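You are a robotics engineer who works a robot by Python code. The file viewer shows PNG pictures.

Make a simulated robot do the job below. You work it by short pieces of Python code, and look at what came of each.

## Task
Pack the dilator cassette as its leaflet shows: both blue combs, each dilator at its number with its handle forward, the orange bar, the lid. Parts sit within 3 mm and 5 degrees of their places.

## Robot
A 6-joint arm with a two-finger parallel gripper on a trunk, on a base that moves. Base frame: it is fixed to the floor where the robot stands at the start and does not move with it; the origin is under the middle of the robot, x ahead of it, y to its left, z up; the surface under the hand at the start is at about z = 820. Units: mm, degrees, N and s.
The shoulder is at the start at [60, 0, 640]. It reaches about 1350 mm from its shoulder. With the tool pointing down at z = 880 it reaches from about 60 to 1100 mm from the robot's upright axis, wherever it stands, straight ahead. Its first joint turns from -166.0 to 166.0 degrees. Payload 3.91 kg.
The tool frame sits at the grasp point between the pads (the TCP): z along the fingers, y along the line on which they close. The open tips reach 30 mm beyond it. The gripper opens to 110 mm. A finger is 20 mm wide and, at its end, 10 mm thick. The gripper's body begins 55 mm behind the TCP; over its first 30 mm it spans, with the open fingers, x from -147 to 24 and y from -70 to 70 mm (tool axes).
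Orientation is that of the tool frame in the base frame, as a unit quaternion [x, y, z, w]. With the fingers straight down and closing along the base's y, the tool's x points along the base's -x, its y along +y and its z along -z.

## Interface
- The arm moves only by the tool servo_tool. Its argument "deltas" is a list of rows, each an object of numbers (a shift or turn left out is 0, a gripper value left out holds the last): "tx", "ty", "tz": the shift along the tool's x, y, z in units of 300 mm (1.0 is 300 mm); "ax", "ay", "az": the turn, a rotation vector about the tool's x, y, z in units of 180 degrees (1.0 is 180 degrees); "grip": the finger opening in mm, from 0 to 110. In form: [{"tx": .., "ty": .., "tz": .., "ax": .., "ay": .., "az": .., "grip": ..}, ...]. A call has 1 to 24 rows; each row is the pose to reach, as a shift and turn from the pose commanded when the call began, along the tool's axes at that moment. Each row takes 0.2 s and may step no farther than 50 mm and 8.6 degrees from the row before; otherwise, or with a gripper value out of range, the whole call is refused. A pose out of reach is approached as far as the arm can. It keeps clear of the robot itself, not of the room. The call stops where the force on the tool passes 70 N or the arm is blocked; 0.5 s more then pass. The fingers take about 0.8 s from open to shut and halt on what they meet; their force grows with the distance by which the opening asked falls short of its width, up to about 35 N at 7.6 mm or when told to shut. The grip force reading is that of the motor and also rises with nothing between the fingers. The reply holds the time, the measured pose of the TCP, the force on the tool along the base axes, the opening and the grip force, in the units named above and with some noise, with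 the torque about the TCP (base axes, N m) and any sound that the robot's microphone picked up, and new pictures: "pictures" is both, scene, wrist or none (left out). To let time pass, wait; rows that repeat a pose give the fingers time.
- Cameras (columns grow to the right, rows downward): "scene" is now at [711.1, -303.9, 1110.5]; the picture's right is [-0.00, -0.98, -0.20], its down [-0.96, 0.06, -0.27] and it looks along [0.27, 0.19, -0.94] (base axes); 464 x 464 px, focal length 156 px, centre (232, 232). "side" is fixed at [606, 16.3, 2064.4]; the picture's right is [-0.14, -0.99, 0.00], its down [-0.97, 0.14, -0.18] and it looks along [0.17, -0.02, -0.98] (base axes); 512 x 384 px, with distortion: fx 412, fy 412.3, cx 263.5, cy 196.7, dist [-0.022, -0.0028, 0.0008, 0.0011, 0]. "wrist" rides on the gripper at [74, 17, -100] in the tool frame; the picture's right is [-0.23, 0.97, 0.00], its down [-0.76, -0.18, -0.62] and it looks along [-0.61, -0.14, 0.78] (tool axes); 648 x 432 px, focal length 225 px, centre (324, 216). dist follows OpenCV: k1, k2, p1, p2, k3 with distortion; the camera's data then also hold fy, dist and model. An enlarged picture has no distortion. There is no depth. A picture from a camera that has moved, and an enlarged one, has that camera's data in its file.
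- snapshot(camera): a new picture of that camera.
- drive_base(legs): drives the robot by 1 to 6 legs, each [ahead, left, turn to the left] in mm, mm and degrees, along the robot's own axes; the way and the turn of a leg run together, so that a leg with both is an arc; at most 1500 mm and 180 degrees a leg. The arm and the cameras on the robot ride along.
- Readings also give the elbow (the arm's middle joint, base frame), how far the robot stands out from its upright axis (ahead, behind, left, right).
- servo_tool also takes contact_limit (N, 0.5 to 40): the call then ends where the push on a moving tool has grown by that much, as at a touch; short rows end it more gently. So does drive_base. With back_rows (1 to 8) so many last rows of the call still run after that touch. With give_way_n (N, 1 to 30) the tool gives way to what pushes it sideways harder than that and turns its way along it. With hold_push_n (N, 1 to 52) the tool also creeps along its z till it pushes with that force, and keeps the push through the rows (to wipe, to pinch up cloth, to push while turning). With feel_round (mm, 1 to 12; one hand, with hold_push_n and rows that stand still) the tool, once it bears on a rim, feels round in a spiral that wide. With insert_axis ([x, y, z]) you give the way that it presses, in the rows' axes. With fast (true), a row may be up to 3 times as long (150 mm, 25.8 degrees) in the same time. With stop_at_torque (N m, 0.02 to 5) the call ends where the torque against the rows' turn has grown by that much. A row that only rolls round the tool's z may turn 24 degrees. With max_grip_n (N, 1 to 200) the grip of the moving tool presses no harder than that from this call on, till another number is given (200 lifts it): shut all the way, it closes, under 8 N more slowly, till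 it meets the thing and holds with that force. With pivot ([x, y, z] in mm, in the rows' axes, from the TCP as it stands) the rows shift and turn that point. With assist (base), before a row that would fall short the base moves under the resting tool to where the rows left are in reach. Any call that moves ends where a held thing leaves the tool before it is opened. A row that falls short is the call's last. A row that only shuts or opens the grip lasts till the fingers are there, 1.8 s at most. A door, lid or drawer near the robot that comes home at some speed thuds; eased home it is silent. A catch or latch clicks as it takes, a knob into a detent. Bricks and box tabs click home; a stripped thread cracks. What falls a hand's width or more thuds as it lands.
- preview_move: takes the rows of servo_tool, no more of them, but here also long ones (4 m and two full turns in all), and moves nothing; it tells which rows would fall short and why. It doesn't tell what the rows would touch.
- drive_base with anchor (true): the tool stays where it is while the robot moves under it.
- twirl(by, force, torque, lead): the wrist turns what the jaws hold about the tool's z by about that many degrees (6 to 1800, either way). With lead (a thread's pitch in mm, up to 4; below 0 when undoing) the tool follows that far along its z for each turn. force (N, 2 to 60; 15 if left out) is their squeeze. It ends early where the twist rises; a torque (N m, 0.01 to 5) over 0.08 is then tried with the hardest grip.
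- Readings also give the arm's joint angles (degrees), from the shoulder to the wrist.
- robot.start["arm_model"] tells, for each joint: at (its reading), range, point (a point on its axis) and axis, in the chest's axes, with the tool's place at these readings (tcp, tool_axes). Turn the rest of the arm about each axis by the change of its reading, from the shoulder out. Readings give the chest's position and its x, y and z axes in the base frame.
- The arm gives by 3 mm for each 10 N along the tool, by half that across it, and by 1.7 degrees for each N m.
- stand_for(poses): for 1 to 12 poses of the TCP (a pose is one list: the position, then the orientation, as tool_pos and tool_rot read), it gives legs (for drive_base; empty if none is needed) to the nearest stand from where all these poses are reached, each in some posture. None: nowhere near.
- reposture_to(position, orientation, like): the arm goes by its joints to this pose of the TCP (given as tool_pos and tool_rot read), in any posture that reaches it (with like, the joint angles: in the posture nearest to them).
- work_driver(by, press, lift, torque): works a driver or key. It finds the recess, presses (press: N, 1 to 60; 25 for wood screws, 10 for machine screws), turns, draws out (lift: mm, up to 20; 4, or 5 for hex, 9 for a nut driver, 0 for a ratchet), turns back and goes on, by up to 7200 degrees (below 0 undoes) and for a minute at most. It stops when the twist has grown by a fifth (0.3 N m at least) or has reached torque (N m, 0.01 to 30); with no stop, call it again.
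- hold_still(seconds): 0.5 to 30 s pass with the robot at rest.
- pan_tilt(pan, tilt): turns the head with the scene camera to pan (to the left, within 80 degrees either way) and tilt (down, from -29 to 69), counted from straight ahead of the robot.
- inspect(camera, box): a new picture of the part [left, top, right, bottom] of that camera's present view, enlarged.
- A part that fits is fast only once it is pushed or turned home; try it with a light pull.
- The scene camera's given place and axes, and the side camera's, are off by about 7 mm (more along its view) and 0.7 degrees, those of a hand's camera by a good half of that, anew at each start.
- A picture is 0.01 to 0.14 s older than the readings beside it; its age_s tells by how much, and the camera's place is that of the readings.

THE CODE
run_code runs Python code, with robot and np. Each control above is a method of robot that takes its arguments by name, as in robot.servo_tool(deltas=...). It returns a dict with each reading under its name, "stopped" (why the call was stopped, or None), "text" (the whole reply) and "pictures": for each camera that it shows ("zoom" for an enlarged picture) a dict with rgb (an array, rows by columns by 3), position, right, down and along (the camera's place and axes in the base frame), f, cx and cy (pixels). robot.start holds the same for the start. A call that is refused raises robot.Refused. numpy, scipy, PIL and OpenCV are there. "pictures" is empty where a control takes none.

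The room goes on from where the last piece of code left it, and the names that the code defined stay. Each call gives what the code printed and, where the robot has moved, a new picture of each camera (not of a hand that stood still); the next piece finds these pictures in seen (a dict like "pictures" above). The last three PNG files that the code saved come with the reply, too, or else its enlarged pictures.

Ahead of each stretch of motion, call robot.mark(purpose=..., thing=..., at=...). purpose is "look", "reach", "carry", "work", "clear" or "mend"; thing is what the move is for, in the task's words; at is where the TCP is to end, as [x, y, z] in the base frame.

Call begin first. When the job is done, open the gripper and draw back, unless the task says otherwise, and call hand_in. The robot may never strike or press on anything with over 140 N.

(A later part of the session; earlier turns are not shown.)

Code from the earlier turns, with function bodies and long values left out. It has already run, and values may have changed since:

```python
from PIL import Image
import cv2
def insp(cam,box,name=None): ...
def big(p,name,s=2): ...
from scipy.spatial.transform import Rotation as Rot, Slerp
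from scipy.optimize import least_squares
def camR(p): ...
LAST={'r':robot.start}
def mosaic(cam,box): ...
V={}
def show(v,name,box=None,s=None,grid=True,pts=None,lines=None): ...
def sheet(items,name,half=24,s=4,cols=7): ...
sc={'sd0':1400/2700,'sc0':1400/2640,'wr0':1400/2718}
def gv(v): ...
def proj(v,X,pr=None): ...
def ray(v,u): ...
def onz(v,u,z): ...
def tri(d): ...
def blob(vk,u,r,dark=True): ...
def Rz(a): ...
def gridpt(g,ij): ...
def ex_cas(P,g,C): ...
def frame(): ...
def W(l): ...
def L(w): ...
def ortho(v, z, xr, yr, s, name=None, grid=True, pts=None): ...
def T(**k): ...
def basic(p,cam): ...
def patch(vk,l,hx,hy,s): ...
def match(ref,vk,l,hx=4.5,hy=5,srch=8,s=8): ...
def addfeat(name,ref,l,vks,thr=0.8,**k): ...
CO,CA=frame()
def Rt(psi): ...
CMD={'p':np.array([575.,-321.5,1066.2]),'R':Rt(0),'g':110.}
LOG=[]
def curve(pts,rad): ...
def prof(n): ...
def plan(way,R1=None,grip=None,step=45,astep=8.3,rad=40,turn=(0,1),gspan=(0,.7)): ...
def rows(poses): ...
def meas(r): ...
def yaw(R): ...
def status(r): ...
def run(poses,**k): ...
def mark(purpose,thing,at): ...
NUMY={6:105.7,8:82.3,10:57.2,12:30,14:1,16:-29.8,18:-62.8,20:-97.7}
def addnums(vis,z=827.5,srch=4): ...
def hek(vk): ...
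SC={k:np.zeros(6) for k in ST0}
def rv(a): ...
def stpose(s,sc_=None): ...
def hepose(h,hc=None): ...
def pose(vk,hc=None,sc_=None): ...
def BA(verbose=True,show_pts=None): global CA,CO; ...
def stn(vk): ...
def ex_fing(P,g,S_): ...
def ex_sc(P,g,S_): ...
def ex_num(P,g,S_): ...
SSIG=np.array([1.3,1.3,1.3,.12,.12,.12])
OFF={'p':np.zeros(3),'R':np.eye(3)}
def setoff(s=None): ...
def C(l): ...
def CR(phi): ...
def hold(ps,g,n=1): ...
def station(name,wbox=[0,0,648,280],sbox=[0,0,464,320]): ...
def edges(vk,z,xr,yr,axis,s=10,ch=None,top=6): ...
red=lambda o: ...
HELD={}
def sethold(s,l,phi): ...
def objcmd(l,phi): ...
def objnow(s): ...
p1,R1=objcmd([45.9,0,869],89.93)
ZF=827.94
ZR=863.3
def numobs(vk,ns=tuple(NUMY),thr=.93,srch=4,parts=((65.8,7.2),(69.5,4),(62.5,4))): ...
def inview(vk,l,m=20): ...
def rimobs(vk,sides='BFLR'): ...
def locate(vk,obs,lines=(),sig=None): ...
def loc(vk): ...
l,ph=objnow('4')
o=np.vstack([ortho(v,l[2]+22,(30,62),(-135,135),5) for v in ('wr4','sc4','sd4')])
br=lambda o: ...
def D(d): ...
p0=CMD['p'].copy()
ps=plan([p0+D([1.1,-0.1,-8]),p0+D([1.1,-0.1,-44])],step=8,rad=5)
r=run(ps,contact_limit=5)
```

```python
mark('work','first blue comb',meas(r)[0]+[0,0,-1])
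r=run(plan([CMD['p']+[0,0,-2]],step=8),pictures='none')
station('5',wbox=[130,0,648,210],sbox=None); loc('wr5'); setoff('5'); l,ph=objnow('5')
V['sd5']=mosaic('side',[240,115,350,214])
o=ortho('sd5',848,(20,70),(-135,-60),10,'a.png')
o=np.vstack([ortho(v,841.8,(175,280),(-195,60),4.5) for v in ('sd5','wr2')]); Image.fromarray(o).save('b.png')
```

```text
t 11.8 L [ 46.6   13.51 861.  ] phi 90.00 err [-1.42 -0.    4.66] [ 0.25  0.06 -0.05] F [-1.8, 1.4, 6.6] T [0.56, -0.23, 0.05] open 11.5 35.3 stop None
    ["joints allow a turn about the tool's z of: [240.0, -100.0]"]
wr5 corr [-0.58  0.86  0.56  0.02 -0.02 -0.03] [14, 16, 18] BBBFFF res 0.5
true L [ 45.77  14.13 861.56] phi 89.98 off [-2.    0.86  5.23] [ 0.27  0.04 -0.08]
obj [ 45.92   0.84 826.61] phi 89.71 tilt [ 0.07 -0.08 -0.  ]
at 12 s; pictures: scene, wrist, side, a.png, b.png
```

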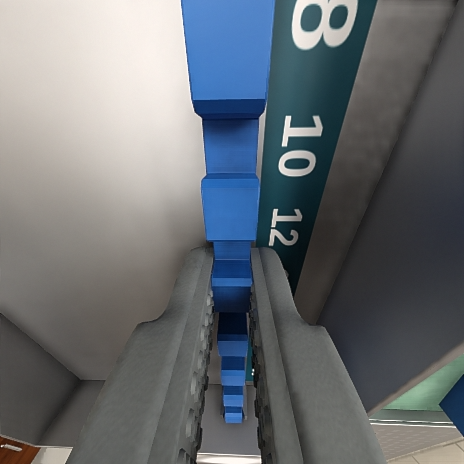

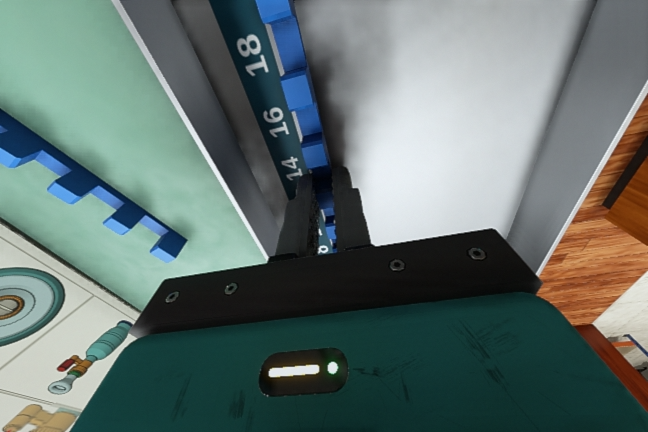

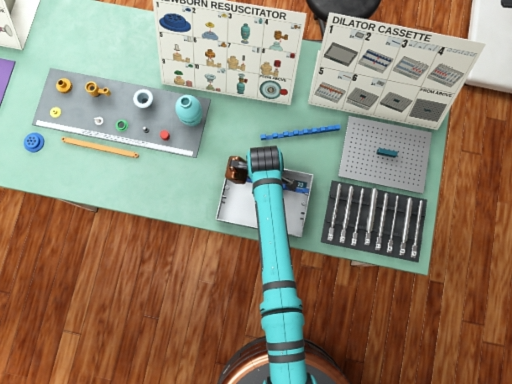

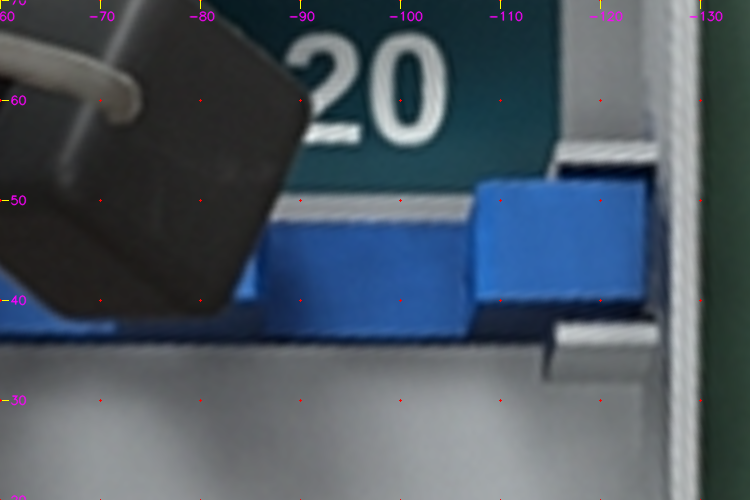

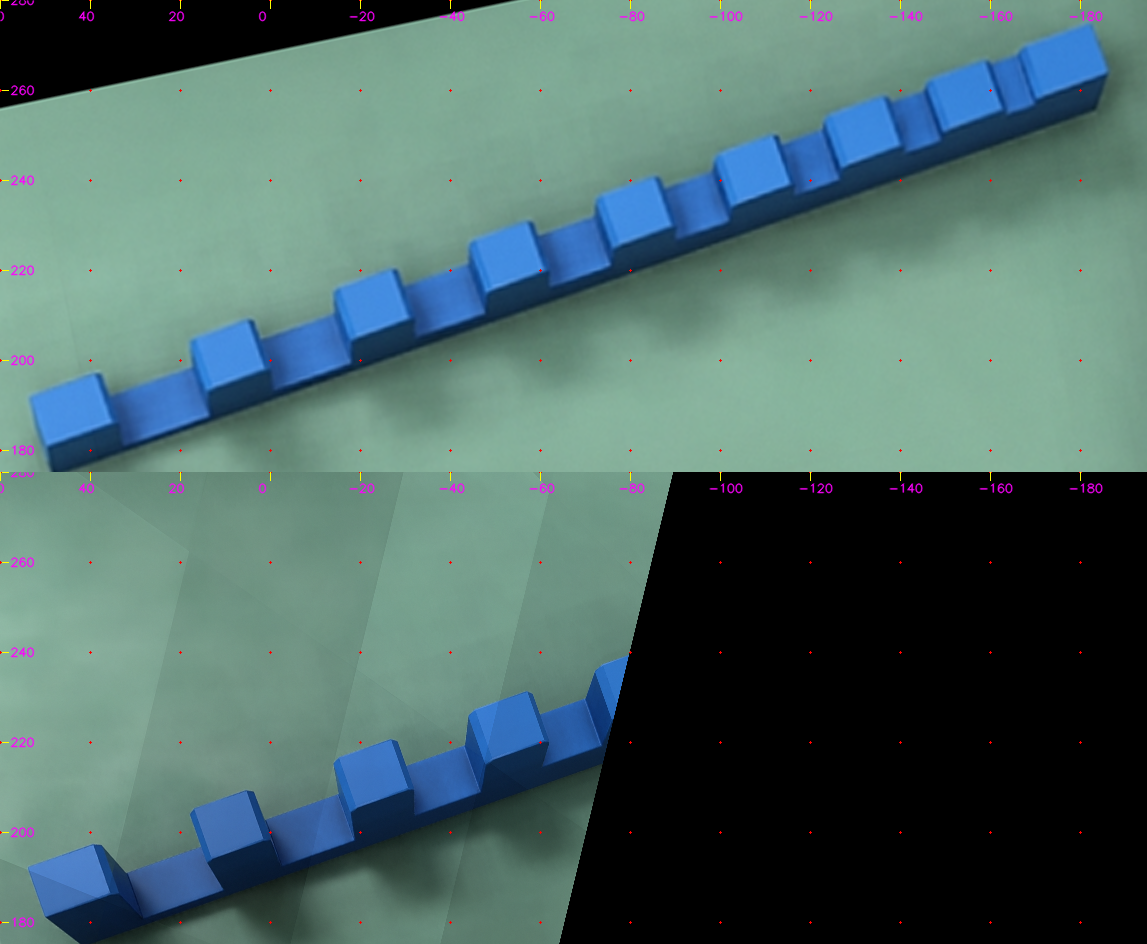

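```python
def T2(d):
    X,e=tri({k:np.array(u,float) for k,u in d.items()}); return L(X),e
print('red cap in leaflet 2',T2({'sd0':np.array([852,9])/sc['sd0'],'wr2':np.array([177,382])/sc['wr2']}))
print('leaflet 2 corner',T2({'sd0':np.array([872,45])/sc['sd0'],'wr2':np.array([246,266])/sc['wr2']}))
print('leaflet 1 panel 5 corner',T2({'sd0':np.array([1022,38])/sc['sd0'],'sc0':np.array([795,26])/sc['sc0']}))
print('leaflet 1 from above BL',T2({'sd0':np.array([1240,74])/sc['sd0'],'sc0':np.array([1197,25])/sc['sc0']}))
print('leaflet 1 corners',T2({'sd0':np.array([927,43])/sc['sd0'],'sc0':np.array([683,68])/sc['sc0']}),T2({'sd0':np.array([1334,122])/sc['sd0'],'sc0':np.array([1395,103])/sc['sc0']}))
```

```text
red cap in leaflet 2 (array([329.15,   7.81, 869.79]), array([0.35, 0.35]))
leaflet 2 corner (array([316.43, -18.2 , 821.81]), array([0.06, 0.06]))
leaflet 1 panel 5 corner (array([ 341.82, -162.89,  848.57]), array([2.3, 2.3]))
leaflet 1 from above BL (array([ 352.64, -388.55,  844.54]), array([1.6, 1.6]))
leaflet 1 corners (array([329.05, -72.93, 824.31]), array([0.03, 0.03])) (array([ 330.98, -493.49,  824.07]), array([0.66, 0.66]))
at 12 s; pictures: none, as the robot has not moved
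```

```python
OFF['p']=np.array([-1.3,0.3,1.4]); OFF['R']=rv([.22,.13,.05])
def here(g): return [(CMD['p'].copy(),CMD['R'].copy(),g)]
mark('clear','first blue comb',W([46,14,925]))
r=run(here(32),pictures='none')
g=C([232.9,-80.7,854.8])
mark('reach','second blue comb',W([232.9,-80.7,854.8]))
ps=plan([CMD['p']+[0,0,70],g+[0,0,70],g],CR(109.6),step=40,rad=35,turn=(.2,.8))
r=run(ps,pictures='none')
if not r['stopped'] and abs(r['wrist_force'][2])<3: r=run(here(0),pictures='none')
station('6',wbox=[200,0,648,210],sbox=None); loc('wr6'); setoff('6')
V['sd6']=mosaic('side',[210,115,350,214])
def toolortho(vk,zt,xr,yr,s):
    tp,tR=stpose(stn(vk)); xs=xr[0]+(np.arange(int((xr[1]-xr[0])*s))+.5)/s; ys=yr[0]+(np.arange(int((yr[1]-yr[0])*s))+.5)/s
    Y,X=np.meshgrid(ys,xs,indexing='ij'); u=proj(vk,tp+np.stack([X,Y,np.full_like(X,zt)],-1)@tR.T).astype(np.float32)-.5
    return cv2.remap(V[vk]['rgb'],u[...,0],u[...,1],cv2.INTER_CUBIC)
def tgrid(o,xr,yr,s,st=10):
    o=o.copy()
    for x in range(int(np.ceil(xr[0]/st))*st,int(xr[1])+1,st):
        cv2.putText(o,str(x),(int((x-xr[0])*s)-8,12),0,0.4,(255,0,255),1,cv2.LINE_AA)
        for y in range(int(np.ceil(yr[0]/st))*st,int(yr[1])+1,st): cv2.circle(o,(int((x-xr[0])*s),int((y-yr[0])*s)),1,(255,0,0),-1)
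    for y in range(int(np.ceil(yr[0]/st))*st,int(yr[1])+1,st): cv2.putText(o,str(y),(2,int((y-yr[0])*s)+4),0,0.4,(255,0,255),1,cv2.LINE_AA)
    return o
from scipy.ndimage import gaussian_filter1d; from scipy.signal import find_peaks
def tedges(vk,zt,xr,yr,axis,s=10,ch=None,top=6):
    o=toolortho(vk,zt,xr,yr,s).astype(float); o=o.mean(2) if ch is None else ch(o)
    pr=o.mean(0) if axis=='x' else o.mean(1); lo=xr[0] if axis=='x' else yr[0]
    g=gaussian_filter1d(pr,1.5,order=1); a=np.abs(g); pk,_=find_peaks(a,height=a.max()*.15); pk=sorted(pk[np.argsort(-a[pk])][:top])
    return [(round(float(lo+(i+.5+.5*(a[i-1]-a[i+1])/(a[i-1]-2*a[i]+a[i+1]))/s),2),round(float(g[i]),1)) for i in pk]
Image.fromarray(np.vstack([tgrid(toolortho('wr'+s,stpose(s)[0][2]-841.8,(-45,90),(-15,15),10),(-45,90),(-15,15),10) for s in '36'])).save('a.png')
```

```text
t 13.2 L [ 46.69  13.86 860.8 ] phi 90.00 err [-1.22  0.3   4.46] [ 0.21  0.32 -0.05] F [-0.4, -0.7, -0.4] T [0.0, 0.02, 0.01] open 32.1 0.1 stop None
    ['mean force: [-0.11, -0.21, -0.2]', "joints allow a turn about the tool's z of: [240.0, -100.0]"]
t 16.3 L [233.64 -79.06 854.1 ] phi 109.54 err [-0.05  1.6   0.7 ] [ 0.14  0.05 -0.01] F [0.0, 0.6, -0.9] T [-0.03, -0.04, 0.01] open 32.1 0.0 stop None
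    ["joints allow a turn about the tool's z of: [270.0, -70.0]"]
t 16.8 L [233.57 -78.87 854.3 ] phi 109.38 err [-0.05  1.8   0.9 ] [ 0.14  0.21 -0.17] F [0.4, 0.3, 0.0] T [-0.01, 0.04, -0.03] open 11.3 35.1 stop None
    ['mean force: [-0.01, -0.07, -0.12]', "joints allow a turn about the tool's z of: [270.0, -70.0]"]
wr6 corr [0. 0. 0. 0. 0. 0.] []  res None
true L [233.57 -78.87 854.3 ] phi 109.38 off [-0.05  1.8   0.9 ] [ 0.14  0.21 -0.17]
at 17 s; pictures: scene, wrist, side, a.png
```

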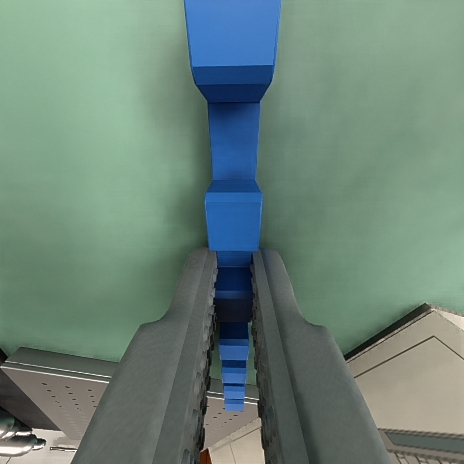

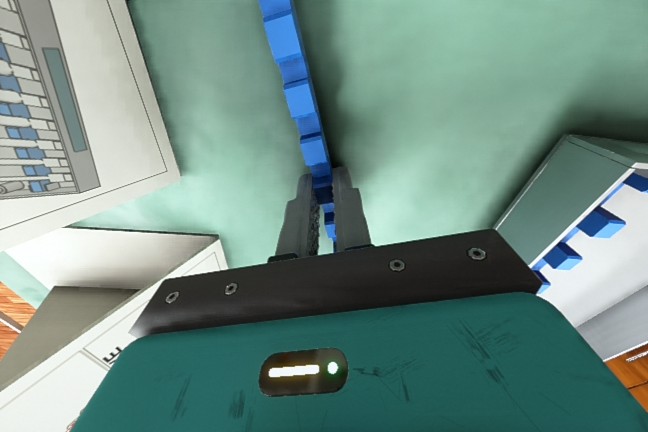

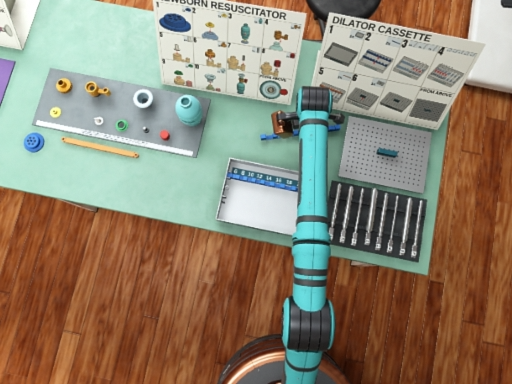

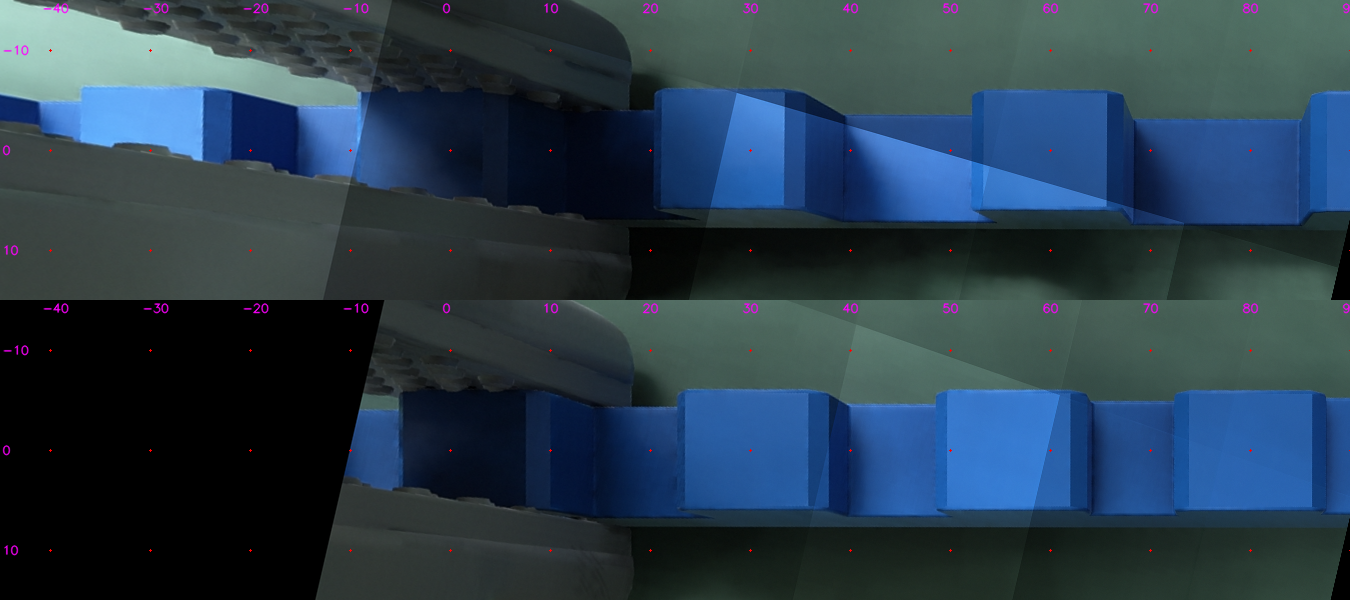

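```python
def rows(poses):
    o=[]; prev=np.zeros(3)
    for p,R,g in poses:
        d=CMD['R'].T@(p-CMD['p'])/300; a=Rot.from_matrix(CMD['R'].T@R).as_rotvec()/np.pi
        n=np.linalg.norm(a)
        if n>.5:
            b=a/n*(n-2)
            if np.linalg.norm(b-prev)<np.linalg.norm(a-prev): a=b
        prev=a
        row={k:float(v) for k,v in dict(tx=d[0],ty=d[1],tz=d[2],ax=a[0],ay=a[1],az=a[2]).items()}
        if g is not None: row['grip']=float(g)
        o.append(row)
    return o
def run(poses,**k):
    k.setdefault('pictures','none')
    for idx in np.array_split(np.arange(len(poses)),int(np.ceil(len(poses)/24))):
        ch=[poses[i] for i in idx]
        r=robot.servo_tool(deltas=rows(ch),**k); LAST['r']=r
        if r['stopped']: CMD['p'],CMD['R']=meas(r)
        else: CMD['p'],CMD['R']=ch[-1][0].copy(),ch[-1][1].copy()
        LOG.append({a:b for a,b in r.items() if a!='pictures'}); status(r)
        if r['stopped']: break
    return r
def status(r):
    p,R=meas(r)
    print('t',r['time'],'L',L(p),'phi %.2f'%(yaw(R)-CA),'err',p-CMD['p'],np.degrees(Rot.from_matrix(R@CMD['R'].T).as_rotvec()),'F',r['wrist_force'],'T',r['torque'],'open',r['opening'],r['grasp_force'],'stop',r['stopped'])
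    ex=[l for l in r['text'].split('\n') if l.split(':')[0] not in ('time','tool_pos','tool_rot','wrist_force','torque','opening','grasp_force','joint angles','elbow','robot x, y, heading','stands out','chest position','chest axes','head pan, tilt') and not l.startswith('joints allow')]
    if ex: print('   ',ex)
tp,tR=stpose('6')
sethold('6',L(tp+tR@np.array([-12.75,-.15,12.5]))-[0,0,22],yaw(tR)-CA-.17)
p1,R1=objcmd([-29.9,0,870],-90.06)
a=Rot.from_matrix(CMD['R'].T@R1).as_rotvec(); n=np.linalg.norm(a)
if a[2]<0: a=a/n*(n-2*np.pi)
print(np.degrees(a))
ps=plan([CMD['p']+[0,0,75],p1+[0,0,26],p1],a,step=32,astep=12.5,rad=30,turn=(.1,.94))
print(len(ps),robot.preview_move(deltas=rows(ps))['text'])
ends=np.array([[L(p+R@np.array([x,0,34.5])) for x in (-138,112)] for p,R,g in ps]); print(ends.reshape(len(ps),6).round(0))
```

```text
held [-12.78  -0.18  34.5 ] [ 0.08 -0.08  0.17]
[ -0.28  -0.28 199.27]
20 every row is in reach
[[ 188.   49.  830.  272. -186.  831.]
 [ 188.   49.  854.  272. -186.  855.]
 [ 216.   56.  873.  248. -191.  874.]
 [ 236.   60.  888.  216. -189.  889.]
 [ 248.   61.  894.  176. -179.  894.]
 [ 258.   55.  894.  137. -164.  894.]
 [ 264.   45.  894.  100. -144.  894.]
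 [ 266.   30.  894.   67. -121.  894.]
 [ 264.   11.  895.   37.  -94.  894.]
 [ 256.  -11.  895.   12.  -66.  894.]
 [ 242.  -34.  895.   -8.  -37.  894.]
 [ 222.  -57.  895.  -23.   -7.  894.]
 [ 196.  -78.  895.  -33.   22.  894.]
 [ 164.  -97.  895.  -39.   48.  894.]
 [ 128. -113.  895.  -41.   72.  895.]
 [  87. -124.  895.  -39.   92.  895.]
 [  43. -130.  895.  -35.  107.  895.]
 [  -3. -130.  893.  -29.  118.  893.]
 [ -28. -127.  881.  -29.  123.  881.]
 [ -28. -127.  869.  -29.  123.  869.]]
at 17 s; pictures: scene, wrist, side
```

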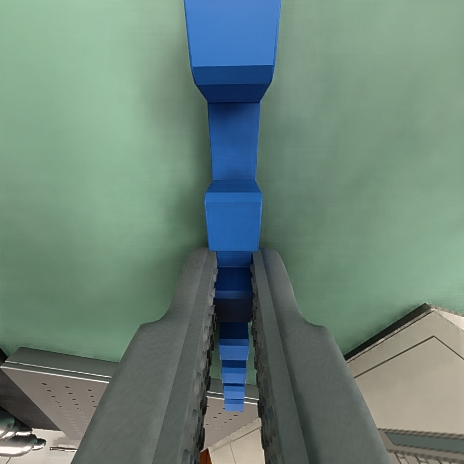

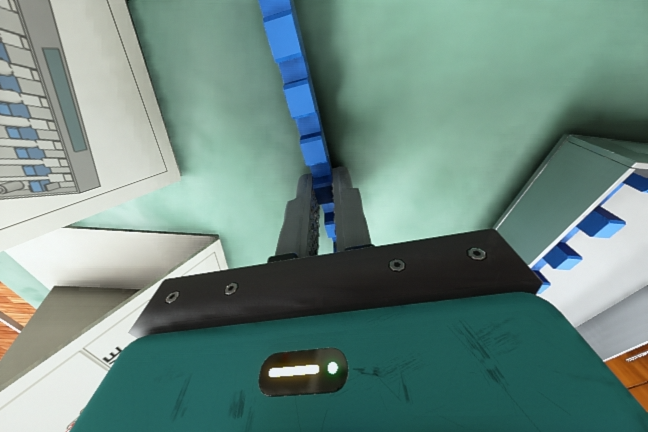

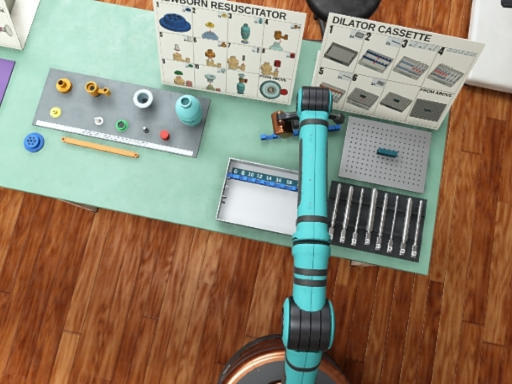

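```python
p1=p1+[0,0,2]
ps=plan([CMD['p']+[0,0,75],p1+[0,0,24],p1],a,step=30,astep=11.5,rad=30,turn=(.1,.93)); print(len(ps))
mark('carry','second blue comb',objcmd([-29.9,0,827],-90.06)[0])
r=run(ps,fast=True)
station('7',wbox=[130,0,620,280],sbox=[0,0,400,320]); loc('wr7'); loc('sc7')
setoff('7'); l,ph=objnow('7')
V['sd7']=mosaic('side',[210,150,320,240])
o=np.vstack([ortho(v,l[2]+22,(-46,-14),(-135,135),5) for v in ('wr7','sc7','sd7')]); Image.fromarray(o).save('a.png')
for s in '67': print(tedges('wr'+s,12.5,(20,90),(-4,4),'x',top=9),[tedges('wr'+s,12.5,(x-4,x+4),(-10,10),'y',top=2,ch=br) for x in (30,80)])
print([edges('sd7',l[2]+22,(-40,-20),(y-4,y+4),'x',top=3,ch=br) for y in (117,-117)],edges('sd7',l[2]+22,(-34,-26),(120,130),'y',top=3,ch=br),edges('sd7',l[2]+22,(-34,-26),(-130,-120),'y',top=3,ch=br))
def cascheck(vk):
    o=numobs(vk); print('nums',[(q[2],(L(onz(vk,q[1],ZF))-L(q[0]))[:2].round(2).tolist()) for q in o])
    o=rimobs(vk); print('rim',[(q[3],int(L(onz(vk,q[0],ZR))[1-q[1]].round()),round(float(L(onz(vk,q[0],ZR))[q[1]]-q[2]),2)) for q in o])
cascheck('sd0'); cascheck('sd7')
```

```text
22
t 22.1 L [-31.56  12.18 908.  ] phi -89.67 err [-1.9   1.87  2.38] [ 0.1  -0.1   0.05] F [-0.7, 0.0, -0.5] T [-0.01, 0.0, 0.03] open 11.2 34.9 stop None
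wr7 corr [-0.41 -0.97  0.54 -0.08 -0.06  0.05] [8, 10, 12, 14, 16, 18, 20] BBBFFFFFFFF res 0.74
sc7 corr [ 0.69 -0.22  0.48 -0.02 -0.01  0.01] [] BBFFFF res 0.39
true L [-31.63  11.13 908.54] phi -89.62 off [-2.32  0.9   2.92] [ 0.02 -0.16  0.1 ]
obj [-31.44  -1.59 874.01] phi -89.79 tilt [ 0.01 -0.39 -0.  ]
[(23.5, 7.1), (35.83, -7.6), (37.89, -9.0), (40.02, 4.0), (49.71, 6.9), (62.04, -10.2), (63.75, -3.9), (73.9, 4.2), (86.22, -9.7)] [[(-6.07, 22.2), (5.95, -15.2)], [(-5.98, 24.6), (6.04, -19.2)]]
[(23.47, 17.1), (37.87, -11.8), (39.86, 12.5), (49.69, 17.0), (63.72, -7.4), (64.31, 8.5), (72.46, 7.5), (73.88, 18.7), (86.21, -7.5)] [[(-6.02, 32.9), (7.67, -19.9)], [(-5.96, 32.7), (7.71, -21.0)]]
[[(-25.8, 10.4), (-37.95, -5.1)], [(-24.58, 9.4), (-36.56, -6.0), (-39.46, -3.4)]] [(123.04, 10.5)] [(-127.51, -9.4)]
nums [(6, [0.0, -0.04]), (8, [-0.01, -0.03]), (10, [-0.01, -0.04]), (12, [-0.03, 0.04]), (14, [-0.05, -0.04]), (16, [-0.03, -0.01]), (18, [-0.02, -0.01]), (20, [0.0, -0.0])]
rim [('B', -100, -0.11), ('B', -80, -0.13), ('B', -60, -0.05), ('B', -40, -0.04), ('B', -20, -0.0), ('B', 0, -0.01), ('B', 20, 0.02), ('B', 40, 0.03), ('B', 60, 0.02), ('B', 80, 0.05), ('B', 100, 0.03), ('F', -100, -0.22), ('F', -80, -0.22), ('F', -60, -0.18), ('F', -40, -0.16), ('F', -20, -0.11), ('F', 0, -0.08), ('F', 20, -0.06), ('F', 40, -0.06), ('F', 60, -0.02), ('F', 80, -0.0), ('F', 100, 0.01), ('L', -80, 0.41), ('L', -60, 0.2), ('L', -40, 0.2), ('L', -20, 0.14), ('L', 0, 0.14), ('L', 20, 0.14), ('L', 40, 0.1), ('L', 60, 0.24), ('L', 80, 0.01), ('R', -80, 0.06), ('R', -60, 0.1), ('R', -40, 0.1), ('R', -20, 0.04), ('R', 0, 0.1), ('R', 20, 0.01), ('R', 40, 0.02), ('R', 60, -0.03), ('R', 80, 0.03)]
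nums [(6, [-0.02, 0.19]), (8, [0.05, 0.2]), (16, [0.05, 0.21]), (18, [0.06, 0.23]), (20, [0.11, 0.19])]
rim [('B', -100, -0.03), ('B', -80, -0.0), ('B', -60, -0.02), ('B', -40, -0.0), ('B', -20, 0.0), ('B', 0, -0.02), ('B', 20, 0.02), ('B', 40, 0.01), ('B', 60, -0.01), ('B', 80, 0.01), ('B', 100, -0.02), ('F', -80, -0.05), ('F', 40, -0.03), ('F', 60, -0.01), ('F', 80, -0.02), ('F', 100, 0.01), ('L', -80, 0.39), ('L', -60, 0.39), ('L', -40, 0.34), ('L', -20, 0.4), ('L', 0, 0.29), ('L', 40, 0.22), ('L', 60, 0.25), ('L', 80, 0.23), ('R', -80, 0.23), ('R', -60, 0.23), ('R', -40, 0.2), ('R', 0, 0.2), ('R', 20, 0.13), ('R', 40, 0.16), ('R', 60, 0.09), ('R', 80, 0.15)]
at 22 s; pictures: scene, wrist, side, a.png
```

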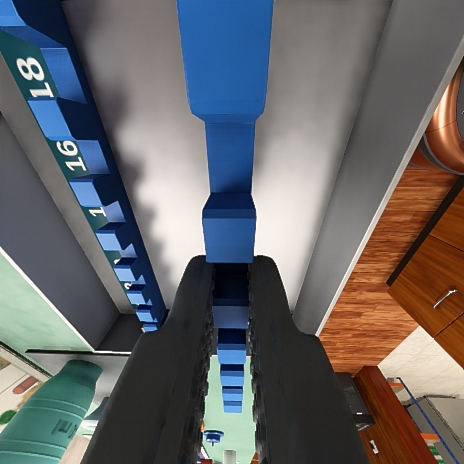

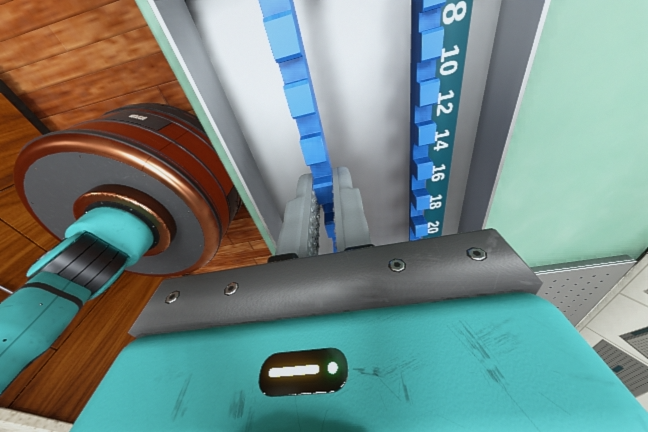

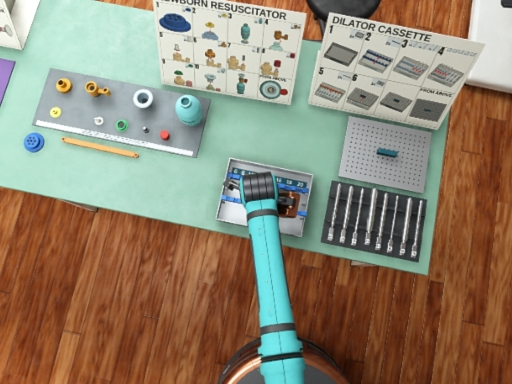

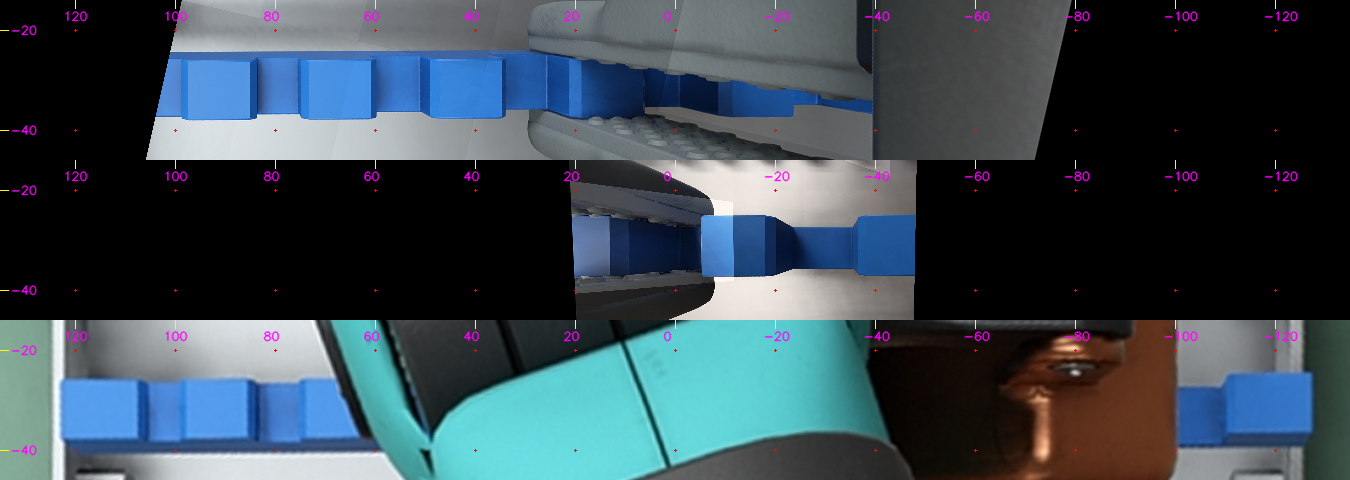

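```python
p0=CMD['p'].copy()
R1=rv(D([0,.35,-.33]))@CMD['R']
ps=plan([p0+D([1.55,2.1,-5]),p0+D([1.4,2.1,-49])],R1,step=8,rad=3,turn=(0,.12))
r=run(ps,contact_limit=5)
V['sd8']=mosaic('side',[210,150,320,240])
_=ortho('sd8',848.8,(-100,100),(-135,135),5,'a.png')
```

```text
t 23.6 L [-30.06  13.35 895.7 ] phi -90.09 err [0. 0. 0.] [0. 0. 0.] F [0.9, -0.3, -0.3] T [0.01, -0.02, 0.01] open 11.2 35.6 stop stopped in row 4: the force on the tool changed by as much as was asked; the commanded pose now lies on the row's line, as far along as the tool got
    ["stopped in row 4: the force on the tool changed by as much as was asked; the commanded pose now lies on the row's line, as far along as the tool got"]
at 24 s; pictures: scene, wrist, side, a.png
```

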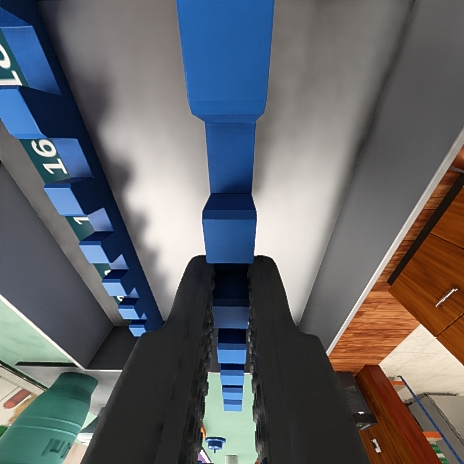

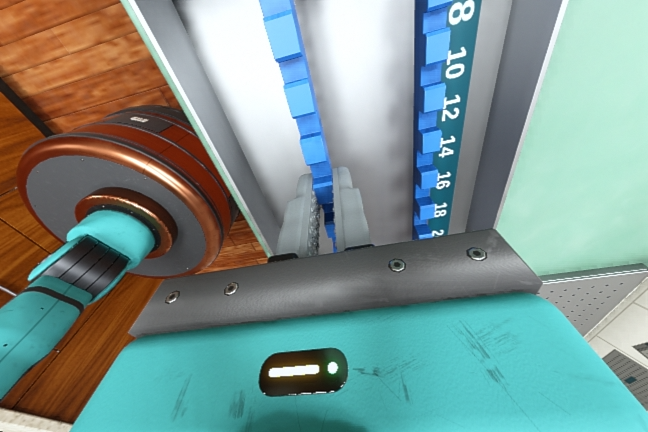

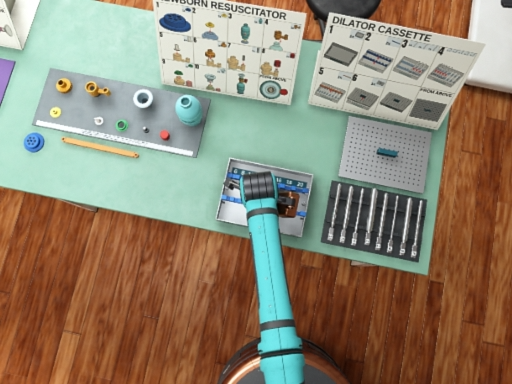

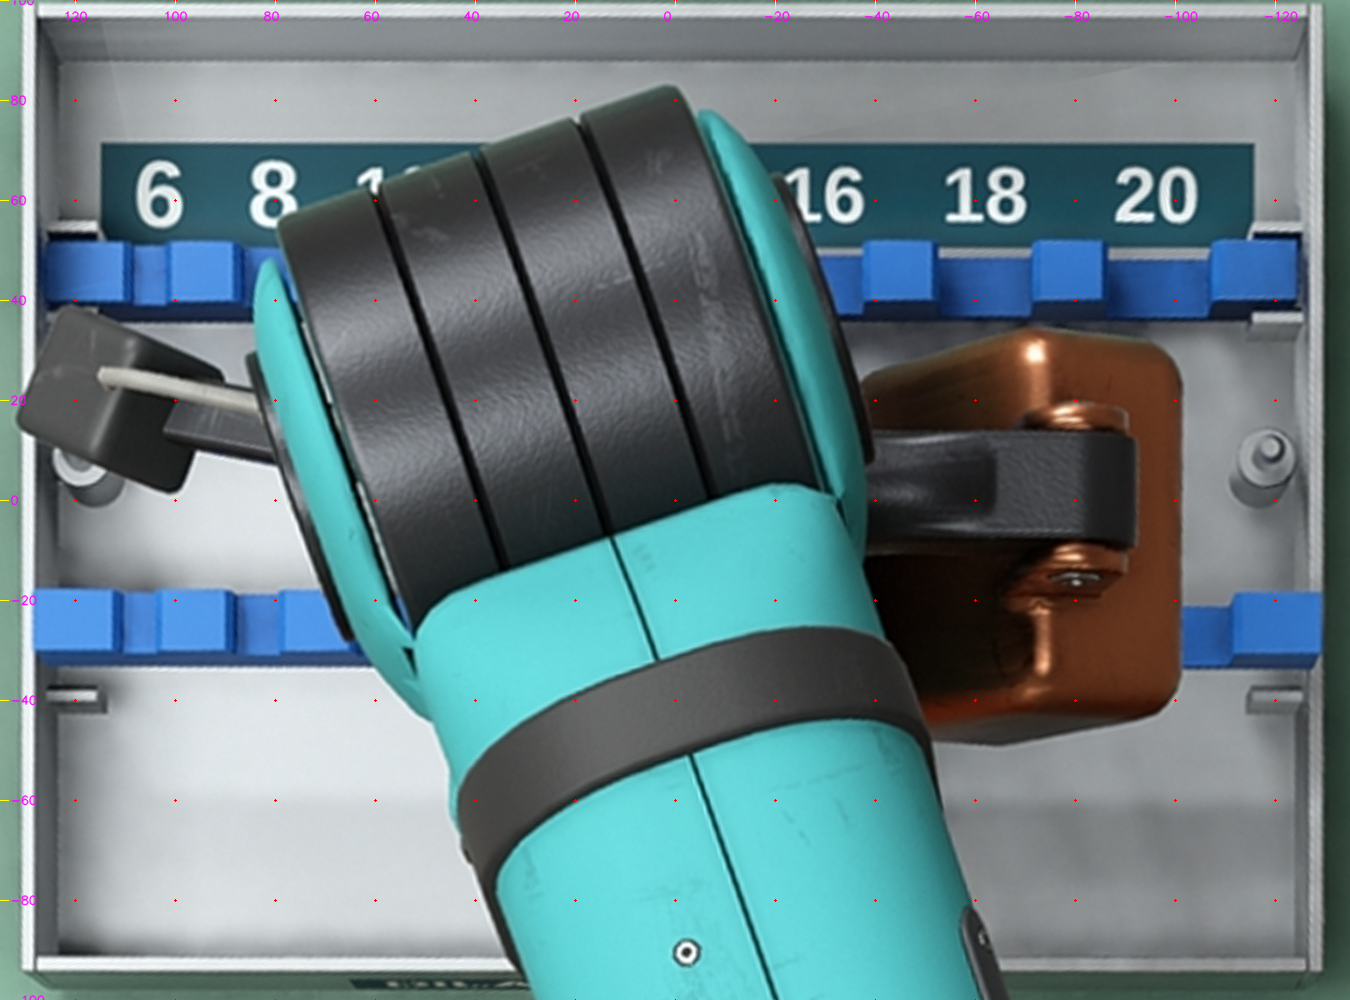

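```python
station('8',wbox=[130,0,620,280],sbox=None); loc('wr8'); setoff('8'); l,ph=objnow('8')
for s in '78': print(tedges('wr'+s,12.5,(20,90),(-4,4),'x',top=9),[tedges('wr'+s,12.5,(x-4,x+4),(-10,10),'y',top=2,ch=br) for x in (30,80)])
print([edges('sd8',l[2]+22,(-40,-20),(y-4,y+4),'x',top=3,ch=br) for y in (117,-117)],edges('sd8',l[2]+22,(-34,-26),(120,130),'y',top=3,ch=br),edges('sd8',l[2]+22,(-34,-26),(-130,-120),'y',top=3,ch=br))
cascheck('sd8')
o=np.hstack([ortho('sd8',ZR,(-55,-5),yr,12) for yr in ((90,135),(-135,-90))]); Image.fromarray(o).save('a.png')
```

```text
wr8 corr [-0.03 -1.08  0.83 -0.06 -0.03 -0.04] [8, 10, 12, 14, 16, 18] BBFF res 0.81
true L [-29.73  12.32 896.53] phi -90.13 off [-0.03 -1.08  0.83] [-0.06 -0.03 -0.04]
obj [-30.02  -0.4  862.01] phi -90.30 tilt [0.01 0.22 0.  ]
[(23.47, 17.1), (37.87, -11.8), (39.86, 12.5), (49.69, 17.0), (63.72, -7.4), (64.31, 8.5), (72.46, 7.5), (73.88, 18.7), (86.21, -7.5)] [[(-6.02, 32.9), (7.67, -19.9)], [(-5.96, 32.7), (7.71, -21.0)]]
[(23.66, 16.4), (38.06, -11.6), (40.0, 12.1), (49.88, 17.6), (63.87, -7.1), (64.43, 8.7), (72.58, 7.2), (74.01, 18.5), (86.3, -7.6)] [[(-5.99, 31.5), (7.68, -19.2)], [(-5.84, 32.6), (7.78, -20.2)]]
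[[(-23.29, 10.2), (-35.44, -5.1), (-38.42, -4.3)], [(-23.97, 9.4), (-35.92, -5.9), (-38.94, -3.0)]] [(124.0, 9.9)] [(-126.37, -9.5)]
nums [(6, [-0.02, 0.19]), (8, [0.0, 0.17]), (16, [0.05, 0.21]), (18, [0.06, 0.23]), (20, [0.1, 0.19])]
rim [('B', -100, -0.04), ('B', -80, 0.0), ('B', -60, -0.01), ('B', -40, -0.0), ('B', -20, 0.0), ('B', 0, -0.02), ('B', 20, 0.02), ('B', 40, 0.0), ('B', 60, -0.01), ('B', 80, 0.02), ('B', 100, -0.01), ('F', -80, -0.08), ('F', 40, -0.05), ('F', 60, -0.04), ('F', 80, -0.04), ('F', 100, 0.01), ('L', -80, 0.39), ('L', -60, 0.39), ('L', -40, 0.34), ('L', -20, 0.4), ('L', 0, 0.28), ('L', 40, 0.22), ('L', 60, 0.25), ('L', 80, 0.23), ('R', -80, 0.22), ('R', -60, 0.23), ('R', -40, 0.18), ('R', -20, 0.14), ('R', 0, 0.2), ('R', 20, 0.13), ('R', 40, 0.17), ('R', 60, 0.09), ('R', 80, 0.15)]
at 24 s; pictures: a.png
```

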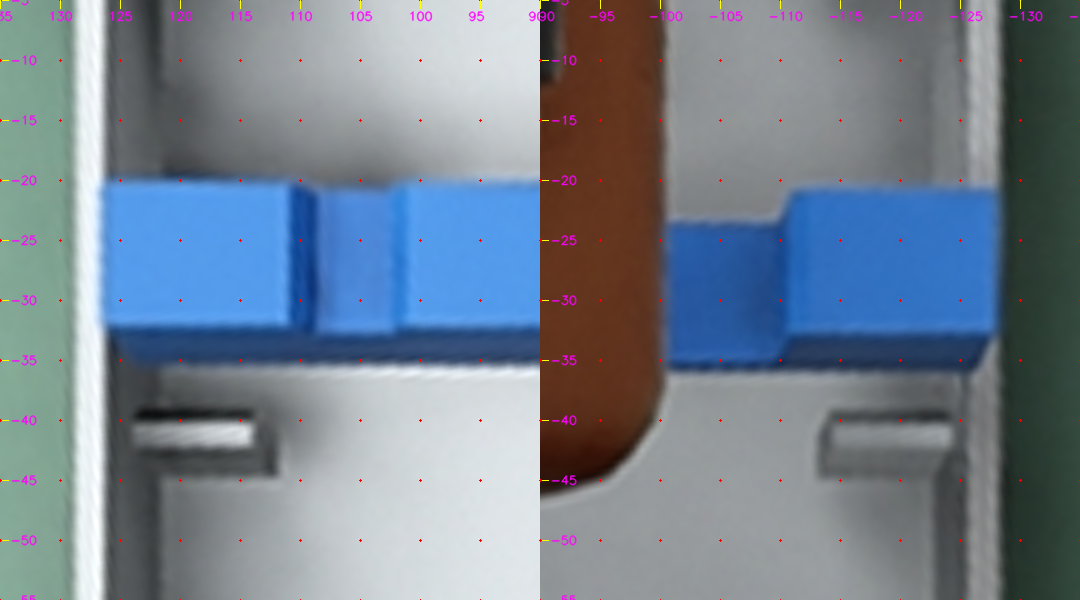

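```python
mark('mend','second blue comb',meas(r)[0]+D([0,1.4,0]))
r=run(plan([CMD['p']+D([0,1.4,0.3])],step=8))
V['sd9']=mosaic('side',[210,170,320,234])
print([edges('sd9',884.5,(-40,-20),(y-4,y+4),'x',top=3,ch=br) for y in (117,-117)],edges('sd9',884,(-34,-26),(120,130),'y',top=3,ch=br),edges('sd9',885,(-34,-26),(-130,-120),'y',top=3,ch=br))
o=np.hstack([ortho('sd9',ZR,(-55,-5),yr,12) for yr in ((90,135),(-135,-90))]); Image.fromarray(o).save('a.png')
```

```text
t 24.2 L [-30.51  13.72 896.  ] phi -90.09 err [-0.77 -0.82  0.  ] [-0.16  0.03  0.  ] F [-0.7, -0.8, -0.1] T [-0.02, 0.02, 0.02] open 11.2 34.8 stop None
[[(-23.41, 10.0), (-35.58, -5.3), (-38.63, -4.3)], [(-24.01, 9.4), (-35.95, -5.9), (-39.08, -3.3)]] [(126.17, 9.1)] [(-124.22, -9.9)]
at 24 s; pictures: scene, wrist, side, a.png
```

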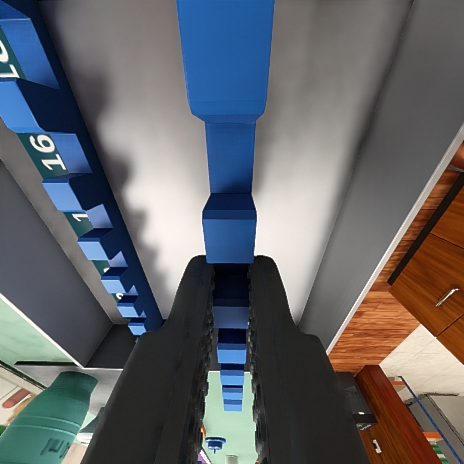

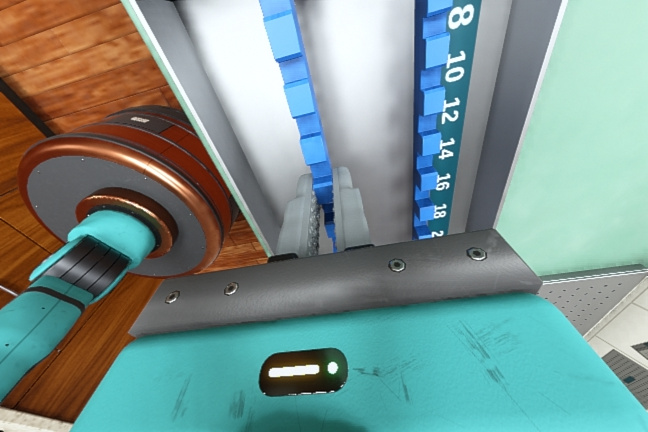

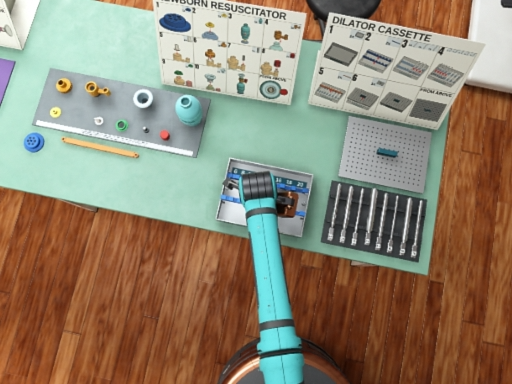

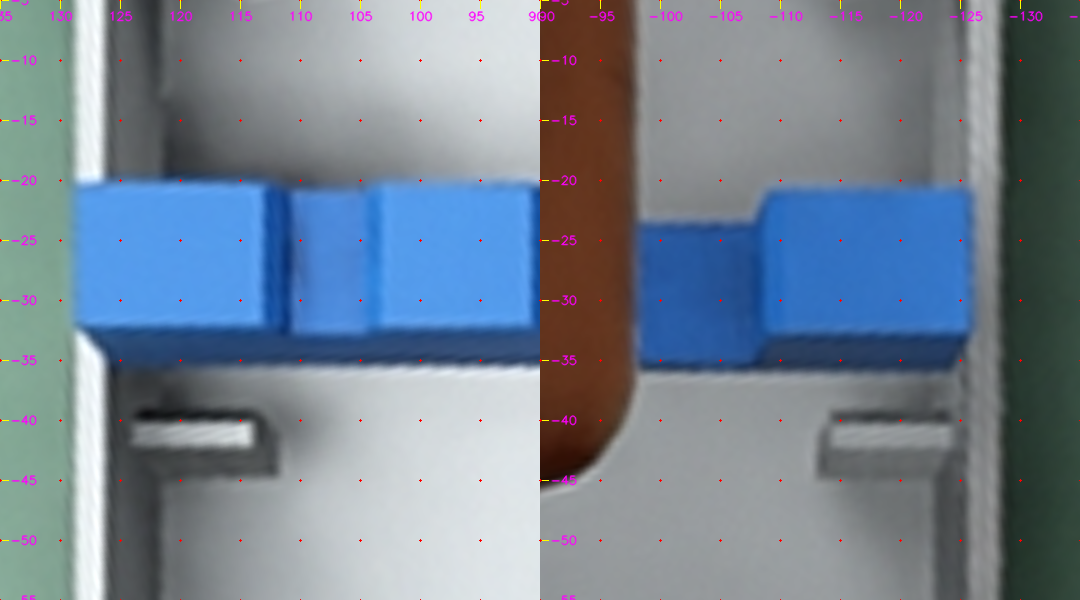

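```python
mark('carry','second blue comb',W([-30,13,861]))
r=run(plan([CMD['p']+D([-0.1,-0.4,-38])],step=8),contact_limit=6)
V['sd9']=mosaic('side',[210,170,320,234])
print([edges('sd9',848.8,(-40,-20),(y-4,y+4),'x',top=3,ch=br) for y in (112,-112)],edges('sd9',848.8,(-34,-26),(120,130),'y',top=3,ch=br),edges('sd9',848.8,(-34,-26),(-130,-120),'y',top=3,ch=br))
o=np.hstack([ortho('sd9',848.8,(-55,-5),yr,12) for yr in ((90,135),(-135,-90))]); Image.fromarray(o).save('a.png')
```

```text
t 25.9 L [-28.45  15.09 877.3 ] phi -90.09 err [0. 0. 0.] [0. 0. 0.] F [-1.0, -1.4, -0.2] T [-0.05, 0.01, 0.0] open 11.2 34.5 stop stopped in row 5: the force on the tool changed by as much as was asked; the commanded pose now lies on the row's line, as far along as the tool got
    ["stopped in row 5: the force on the tool changed by as much as was asked; the commanded pose now lies on the row's line, as far along as the tool got"]
[[(-20.91, 8.2), (-33.1, -5.4), (-35.81, -2.4)], [(-20.72, 8.5), (-32.84, -6.4), (-35.59, -1.6)]] [(128.06, 8.4)] [(-125.83, -7.6)]
at 26 s; pictures: scene, wrist, side, a.png
```

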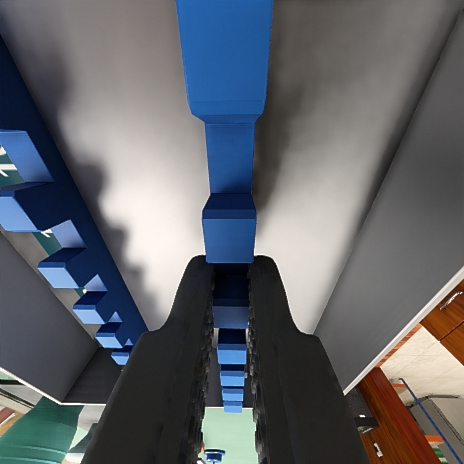

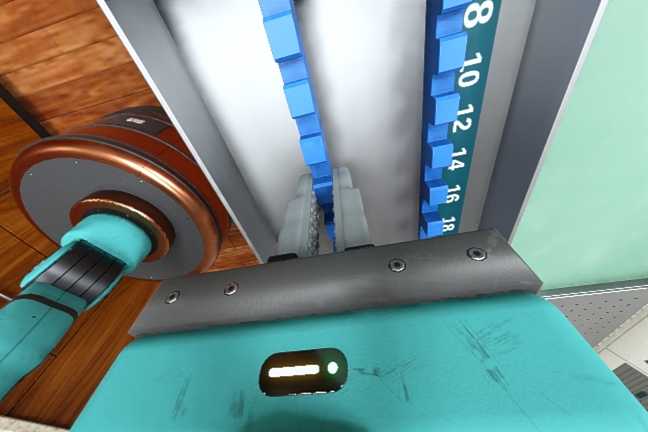

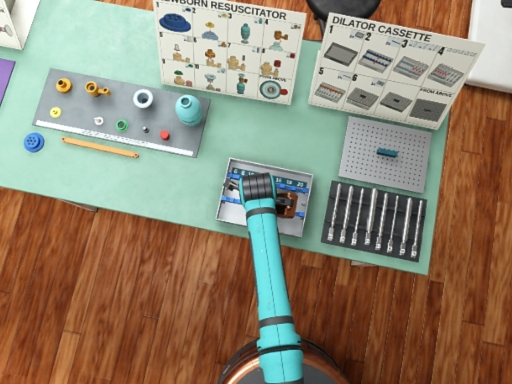

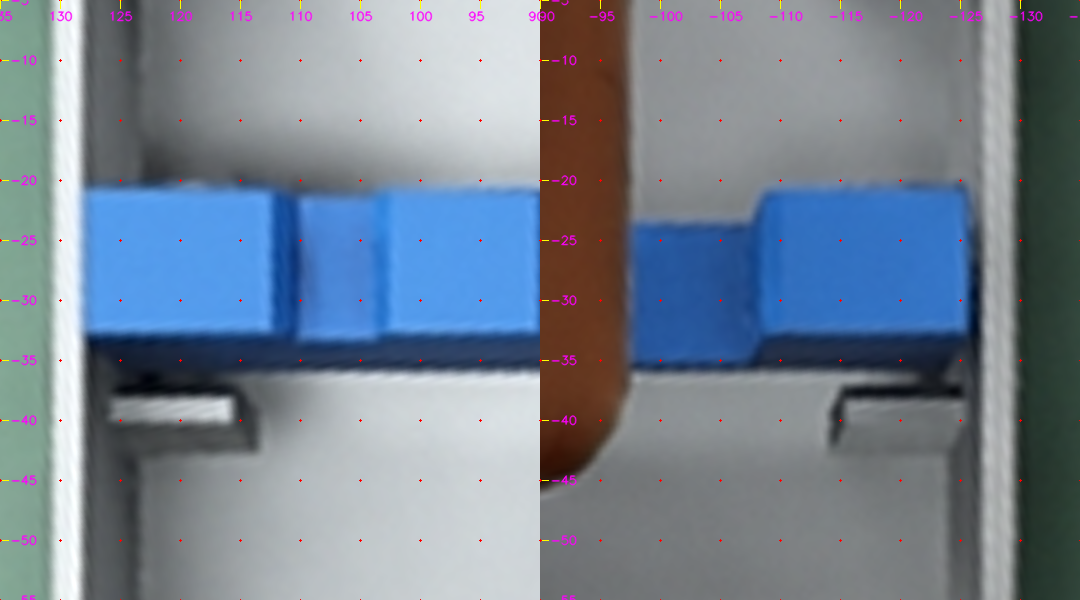

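```python
p0=CMD['p'].copy()
r=run(plan([p0+D([-0.7,-0.5,-3]),p0+D([-0.7,-0.6,-19.5])],step=8,rad=2),contact_limit=12)
V['sd9']=mosaic('side',[210,170,320,234])
print([edges('sd9',848.8,(-40,-20),(y-4,y+4),'x',top=3,ch=br) for y in (112,-112)],edges('sd9',848.8,(-34,-26),(120,130),'y',top=3,ch=br),edges('sd9',848.8,(-34,-26),(-130,-120),'y',top=3,ch=br))
station('9',wbox=[130,0,620,280],sbox=None); loc('wr9'); setoff('9'); l,ph=objnow('9')
for s in '79': print(tedges('wr'+s,12.5,(20,90),(-4,4),'x',top=9))
o=np.hstack([ortho('sd9',848.8,(-55,-5),yr,12) for yr in ((90,135),(-135,-90))]); Image.fromarray(o).save('a.png')
```

```text
t 27.1 L [-29.2   14.51 860.9 ] phi -90.15 err [-0.04  0.03  3.1 ] [-0.03 -0.16 -0.07] F [1.0, -1.1, 7.9] T [-0.56, 0.17, 0.0] open 11.2 35.2 stop None
[[(-23.52, 8.2), (-35.63, -7.3)], [(-23.77, 7.9), (-35.73, -6.8)]] [(127.65, 2.7), (125.72, 1.5), (120.48, 1.0)] [(-124.26, -5.2), (-126.8, -1.6)]
wr9 corr [-0.58 -0.08 -0.   -0.03 -0.02  0.02] [10, 12, 14, 16] FFFFF res 0.62
true L [-29.73  14.24 860.9 ] phi -90.13 off [-0.62 -0.04  3.1 ] [-0.05 -0.18 -0.04]
obj [-29.92   1.45 826.4 ] phi -90.30 tilt [-0.1   0.06 -0.  ]
[(23.47, 17.1), (37.87, -11.8), (39.86, 12.5), (49.69, 17.0), (63.72, -7.4), (64.31, 8.5), (72.46, 7.5), (73.88, 18.7), (86.21, -7.5)]
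[(23.53, 16.6), (37.93, -13.0), (39.91, 13.3), (49.75, 17.9), (63.78, -7.1), (64.36, 9.2), (73.95, 18.0), (86.3, -12.1), (87.69, 7.4)]
at 27 s; pictures: scene, wrist, side, a.png
```

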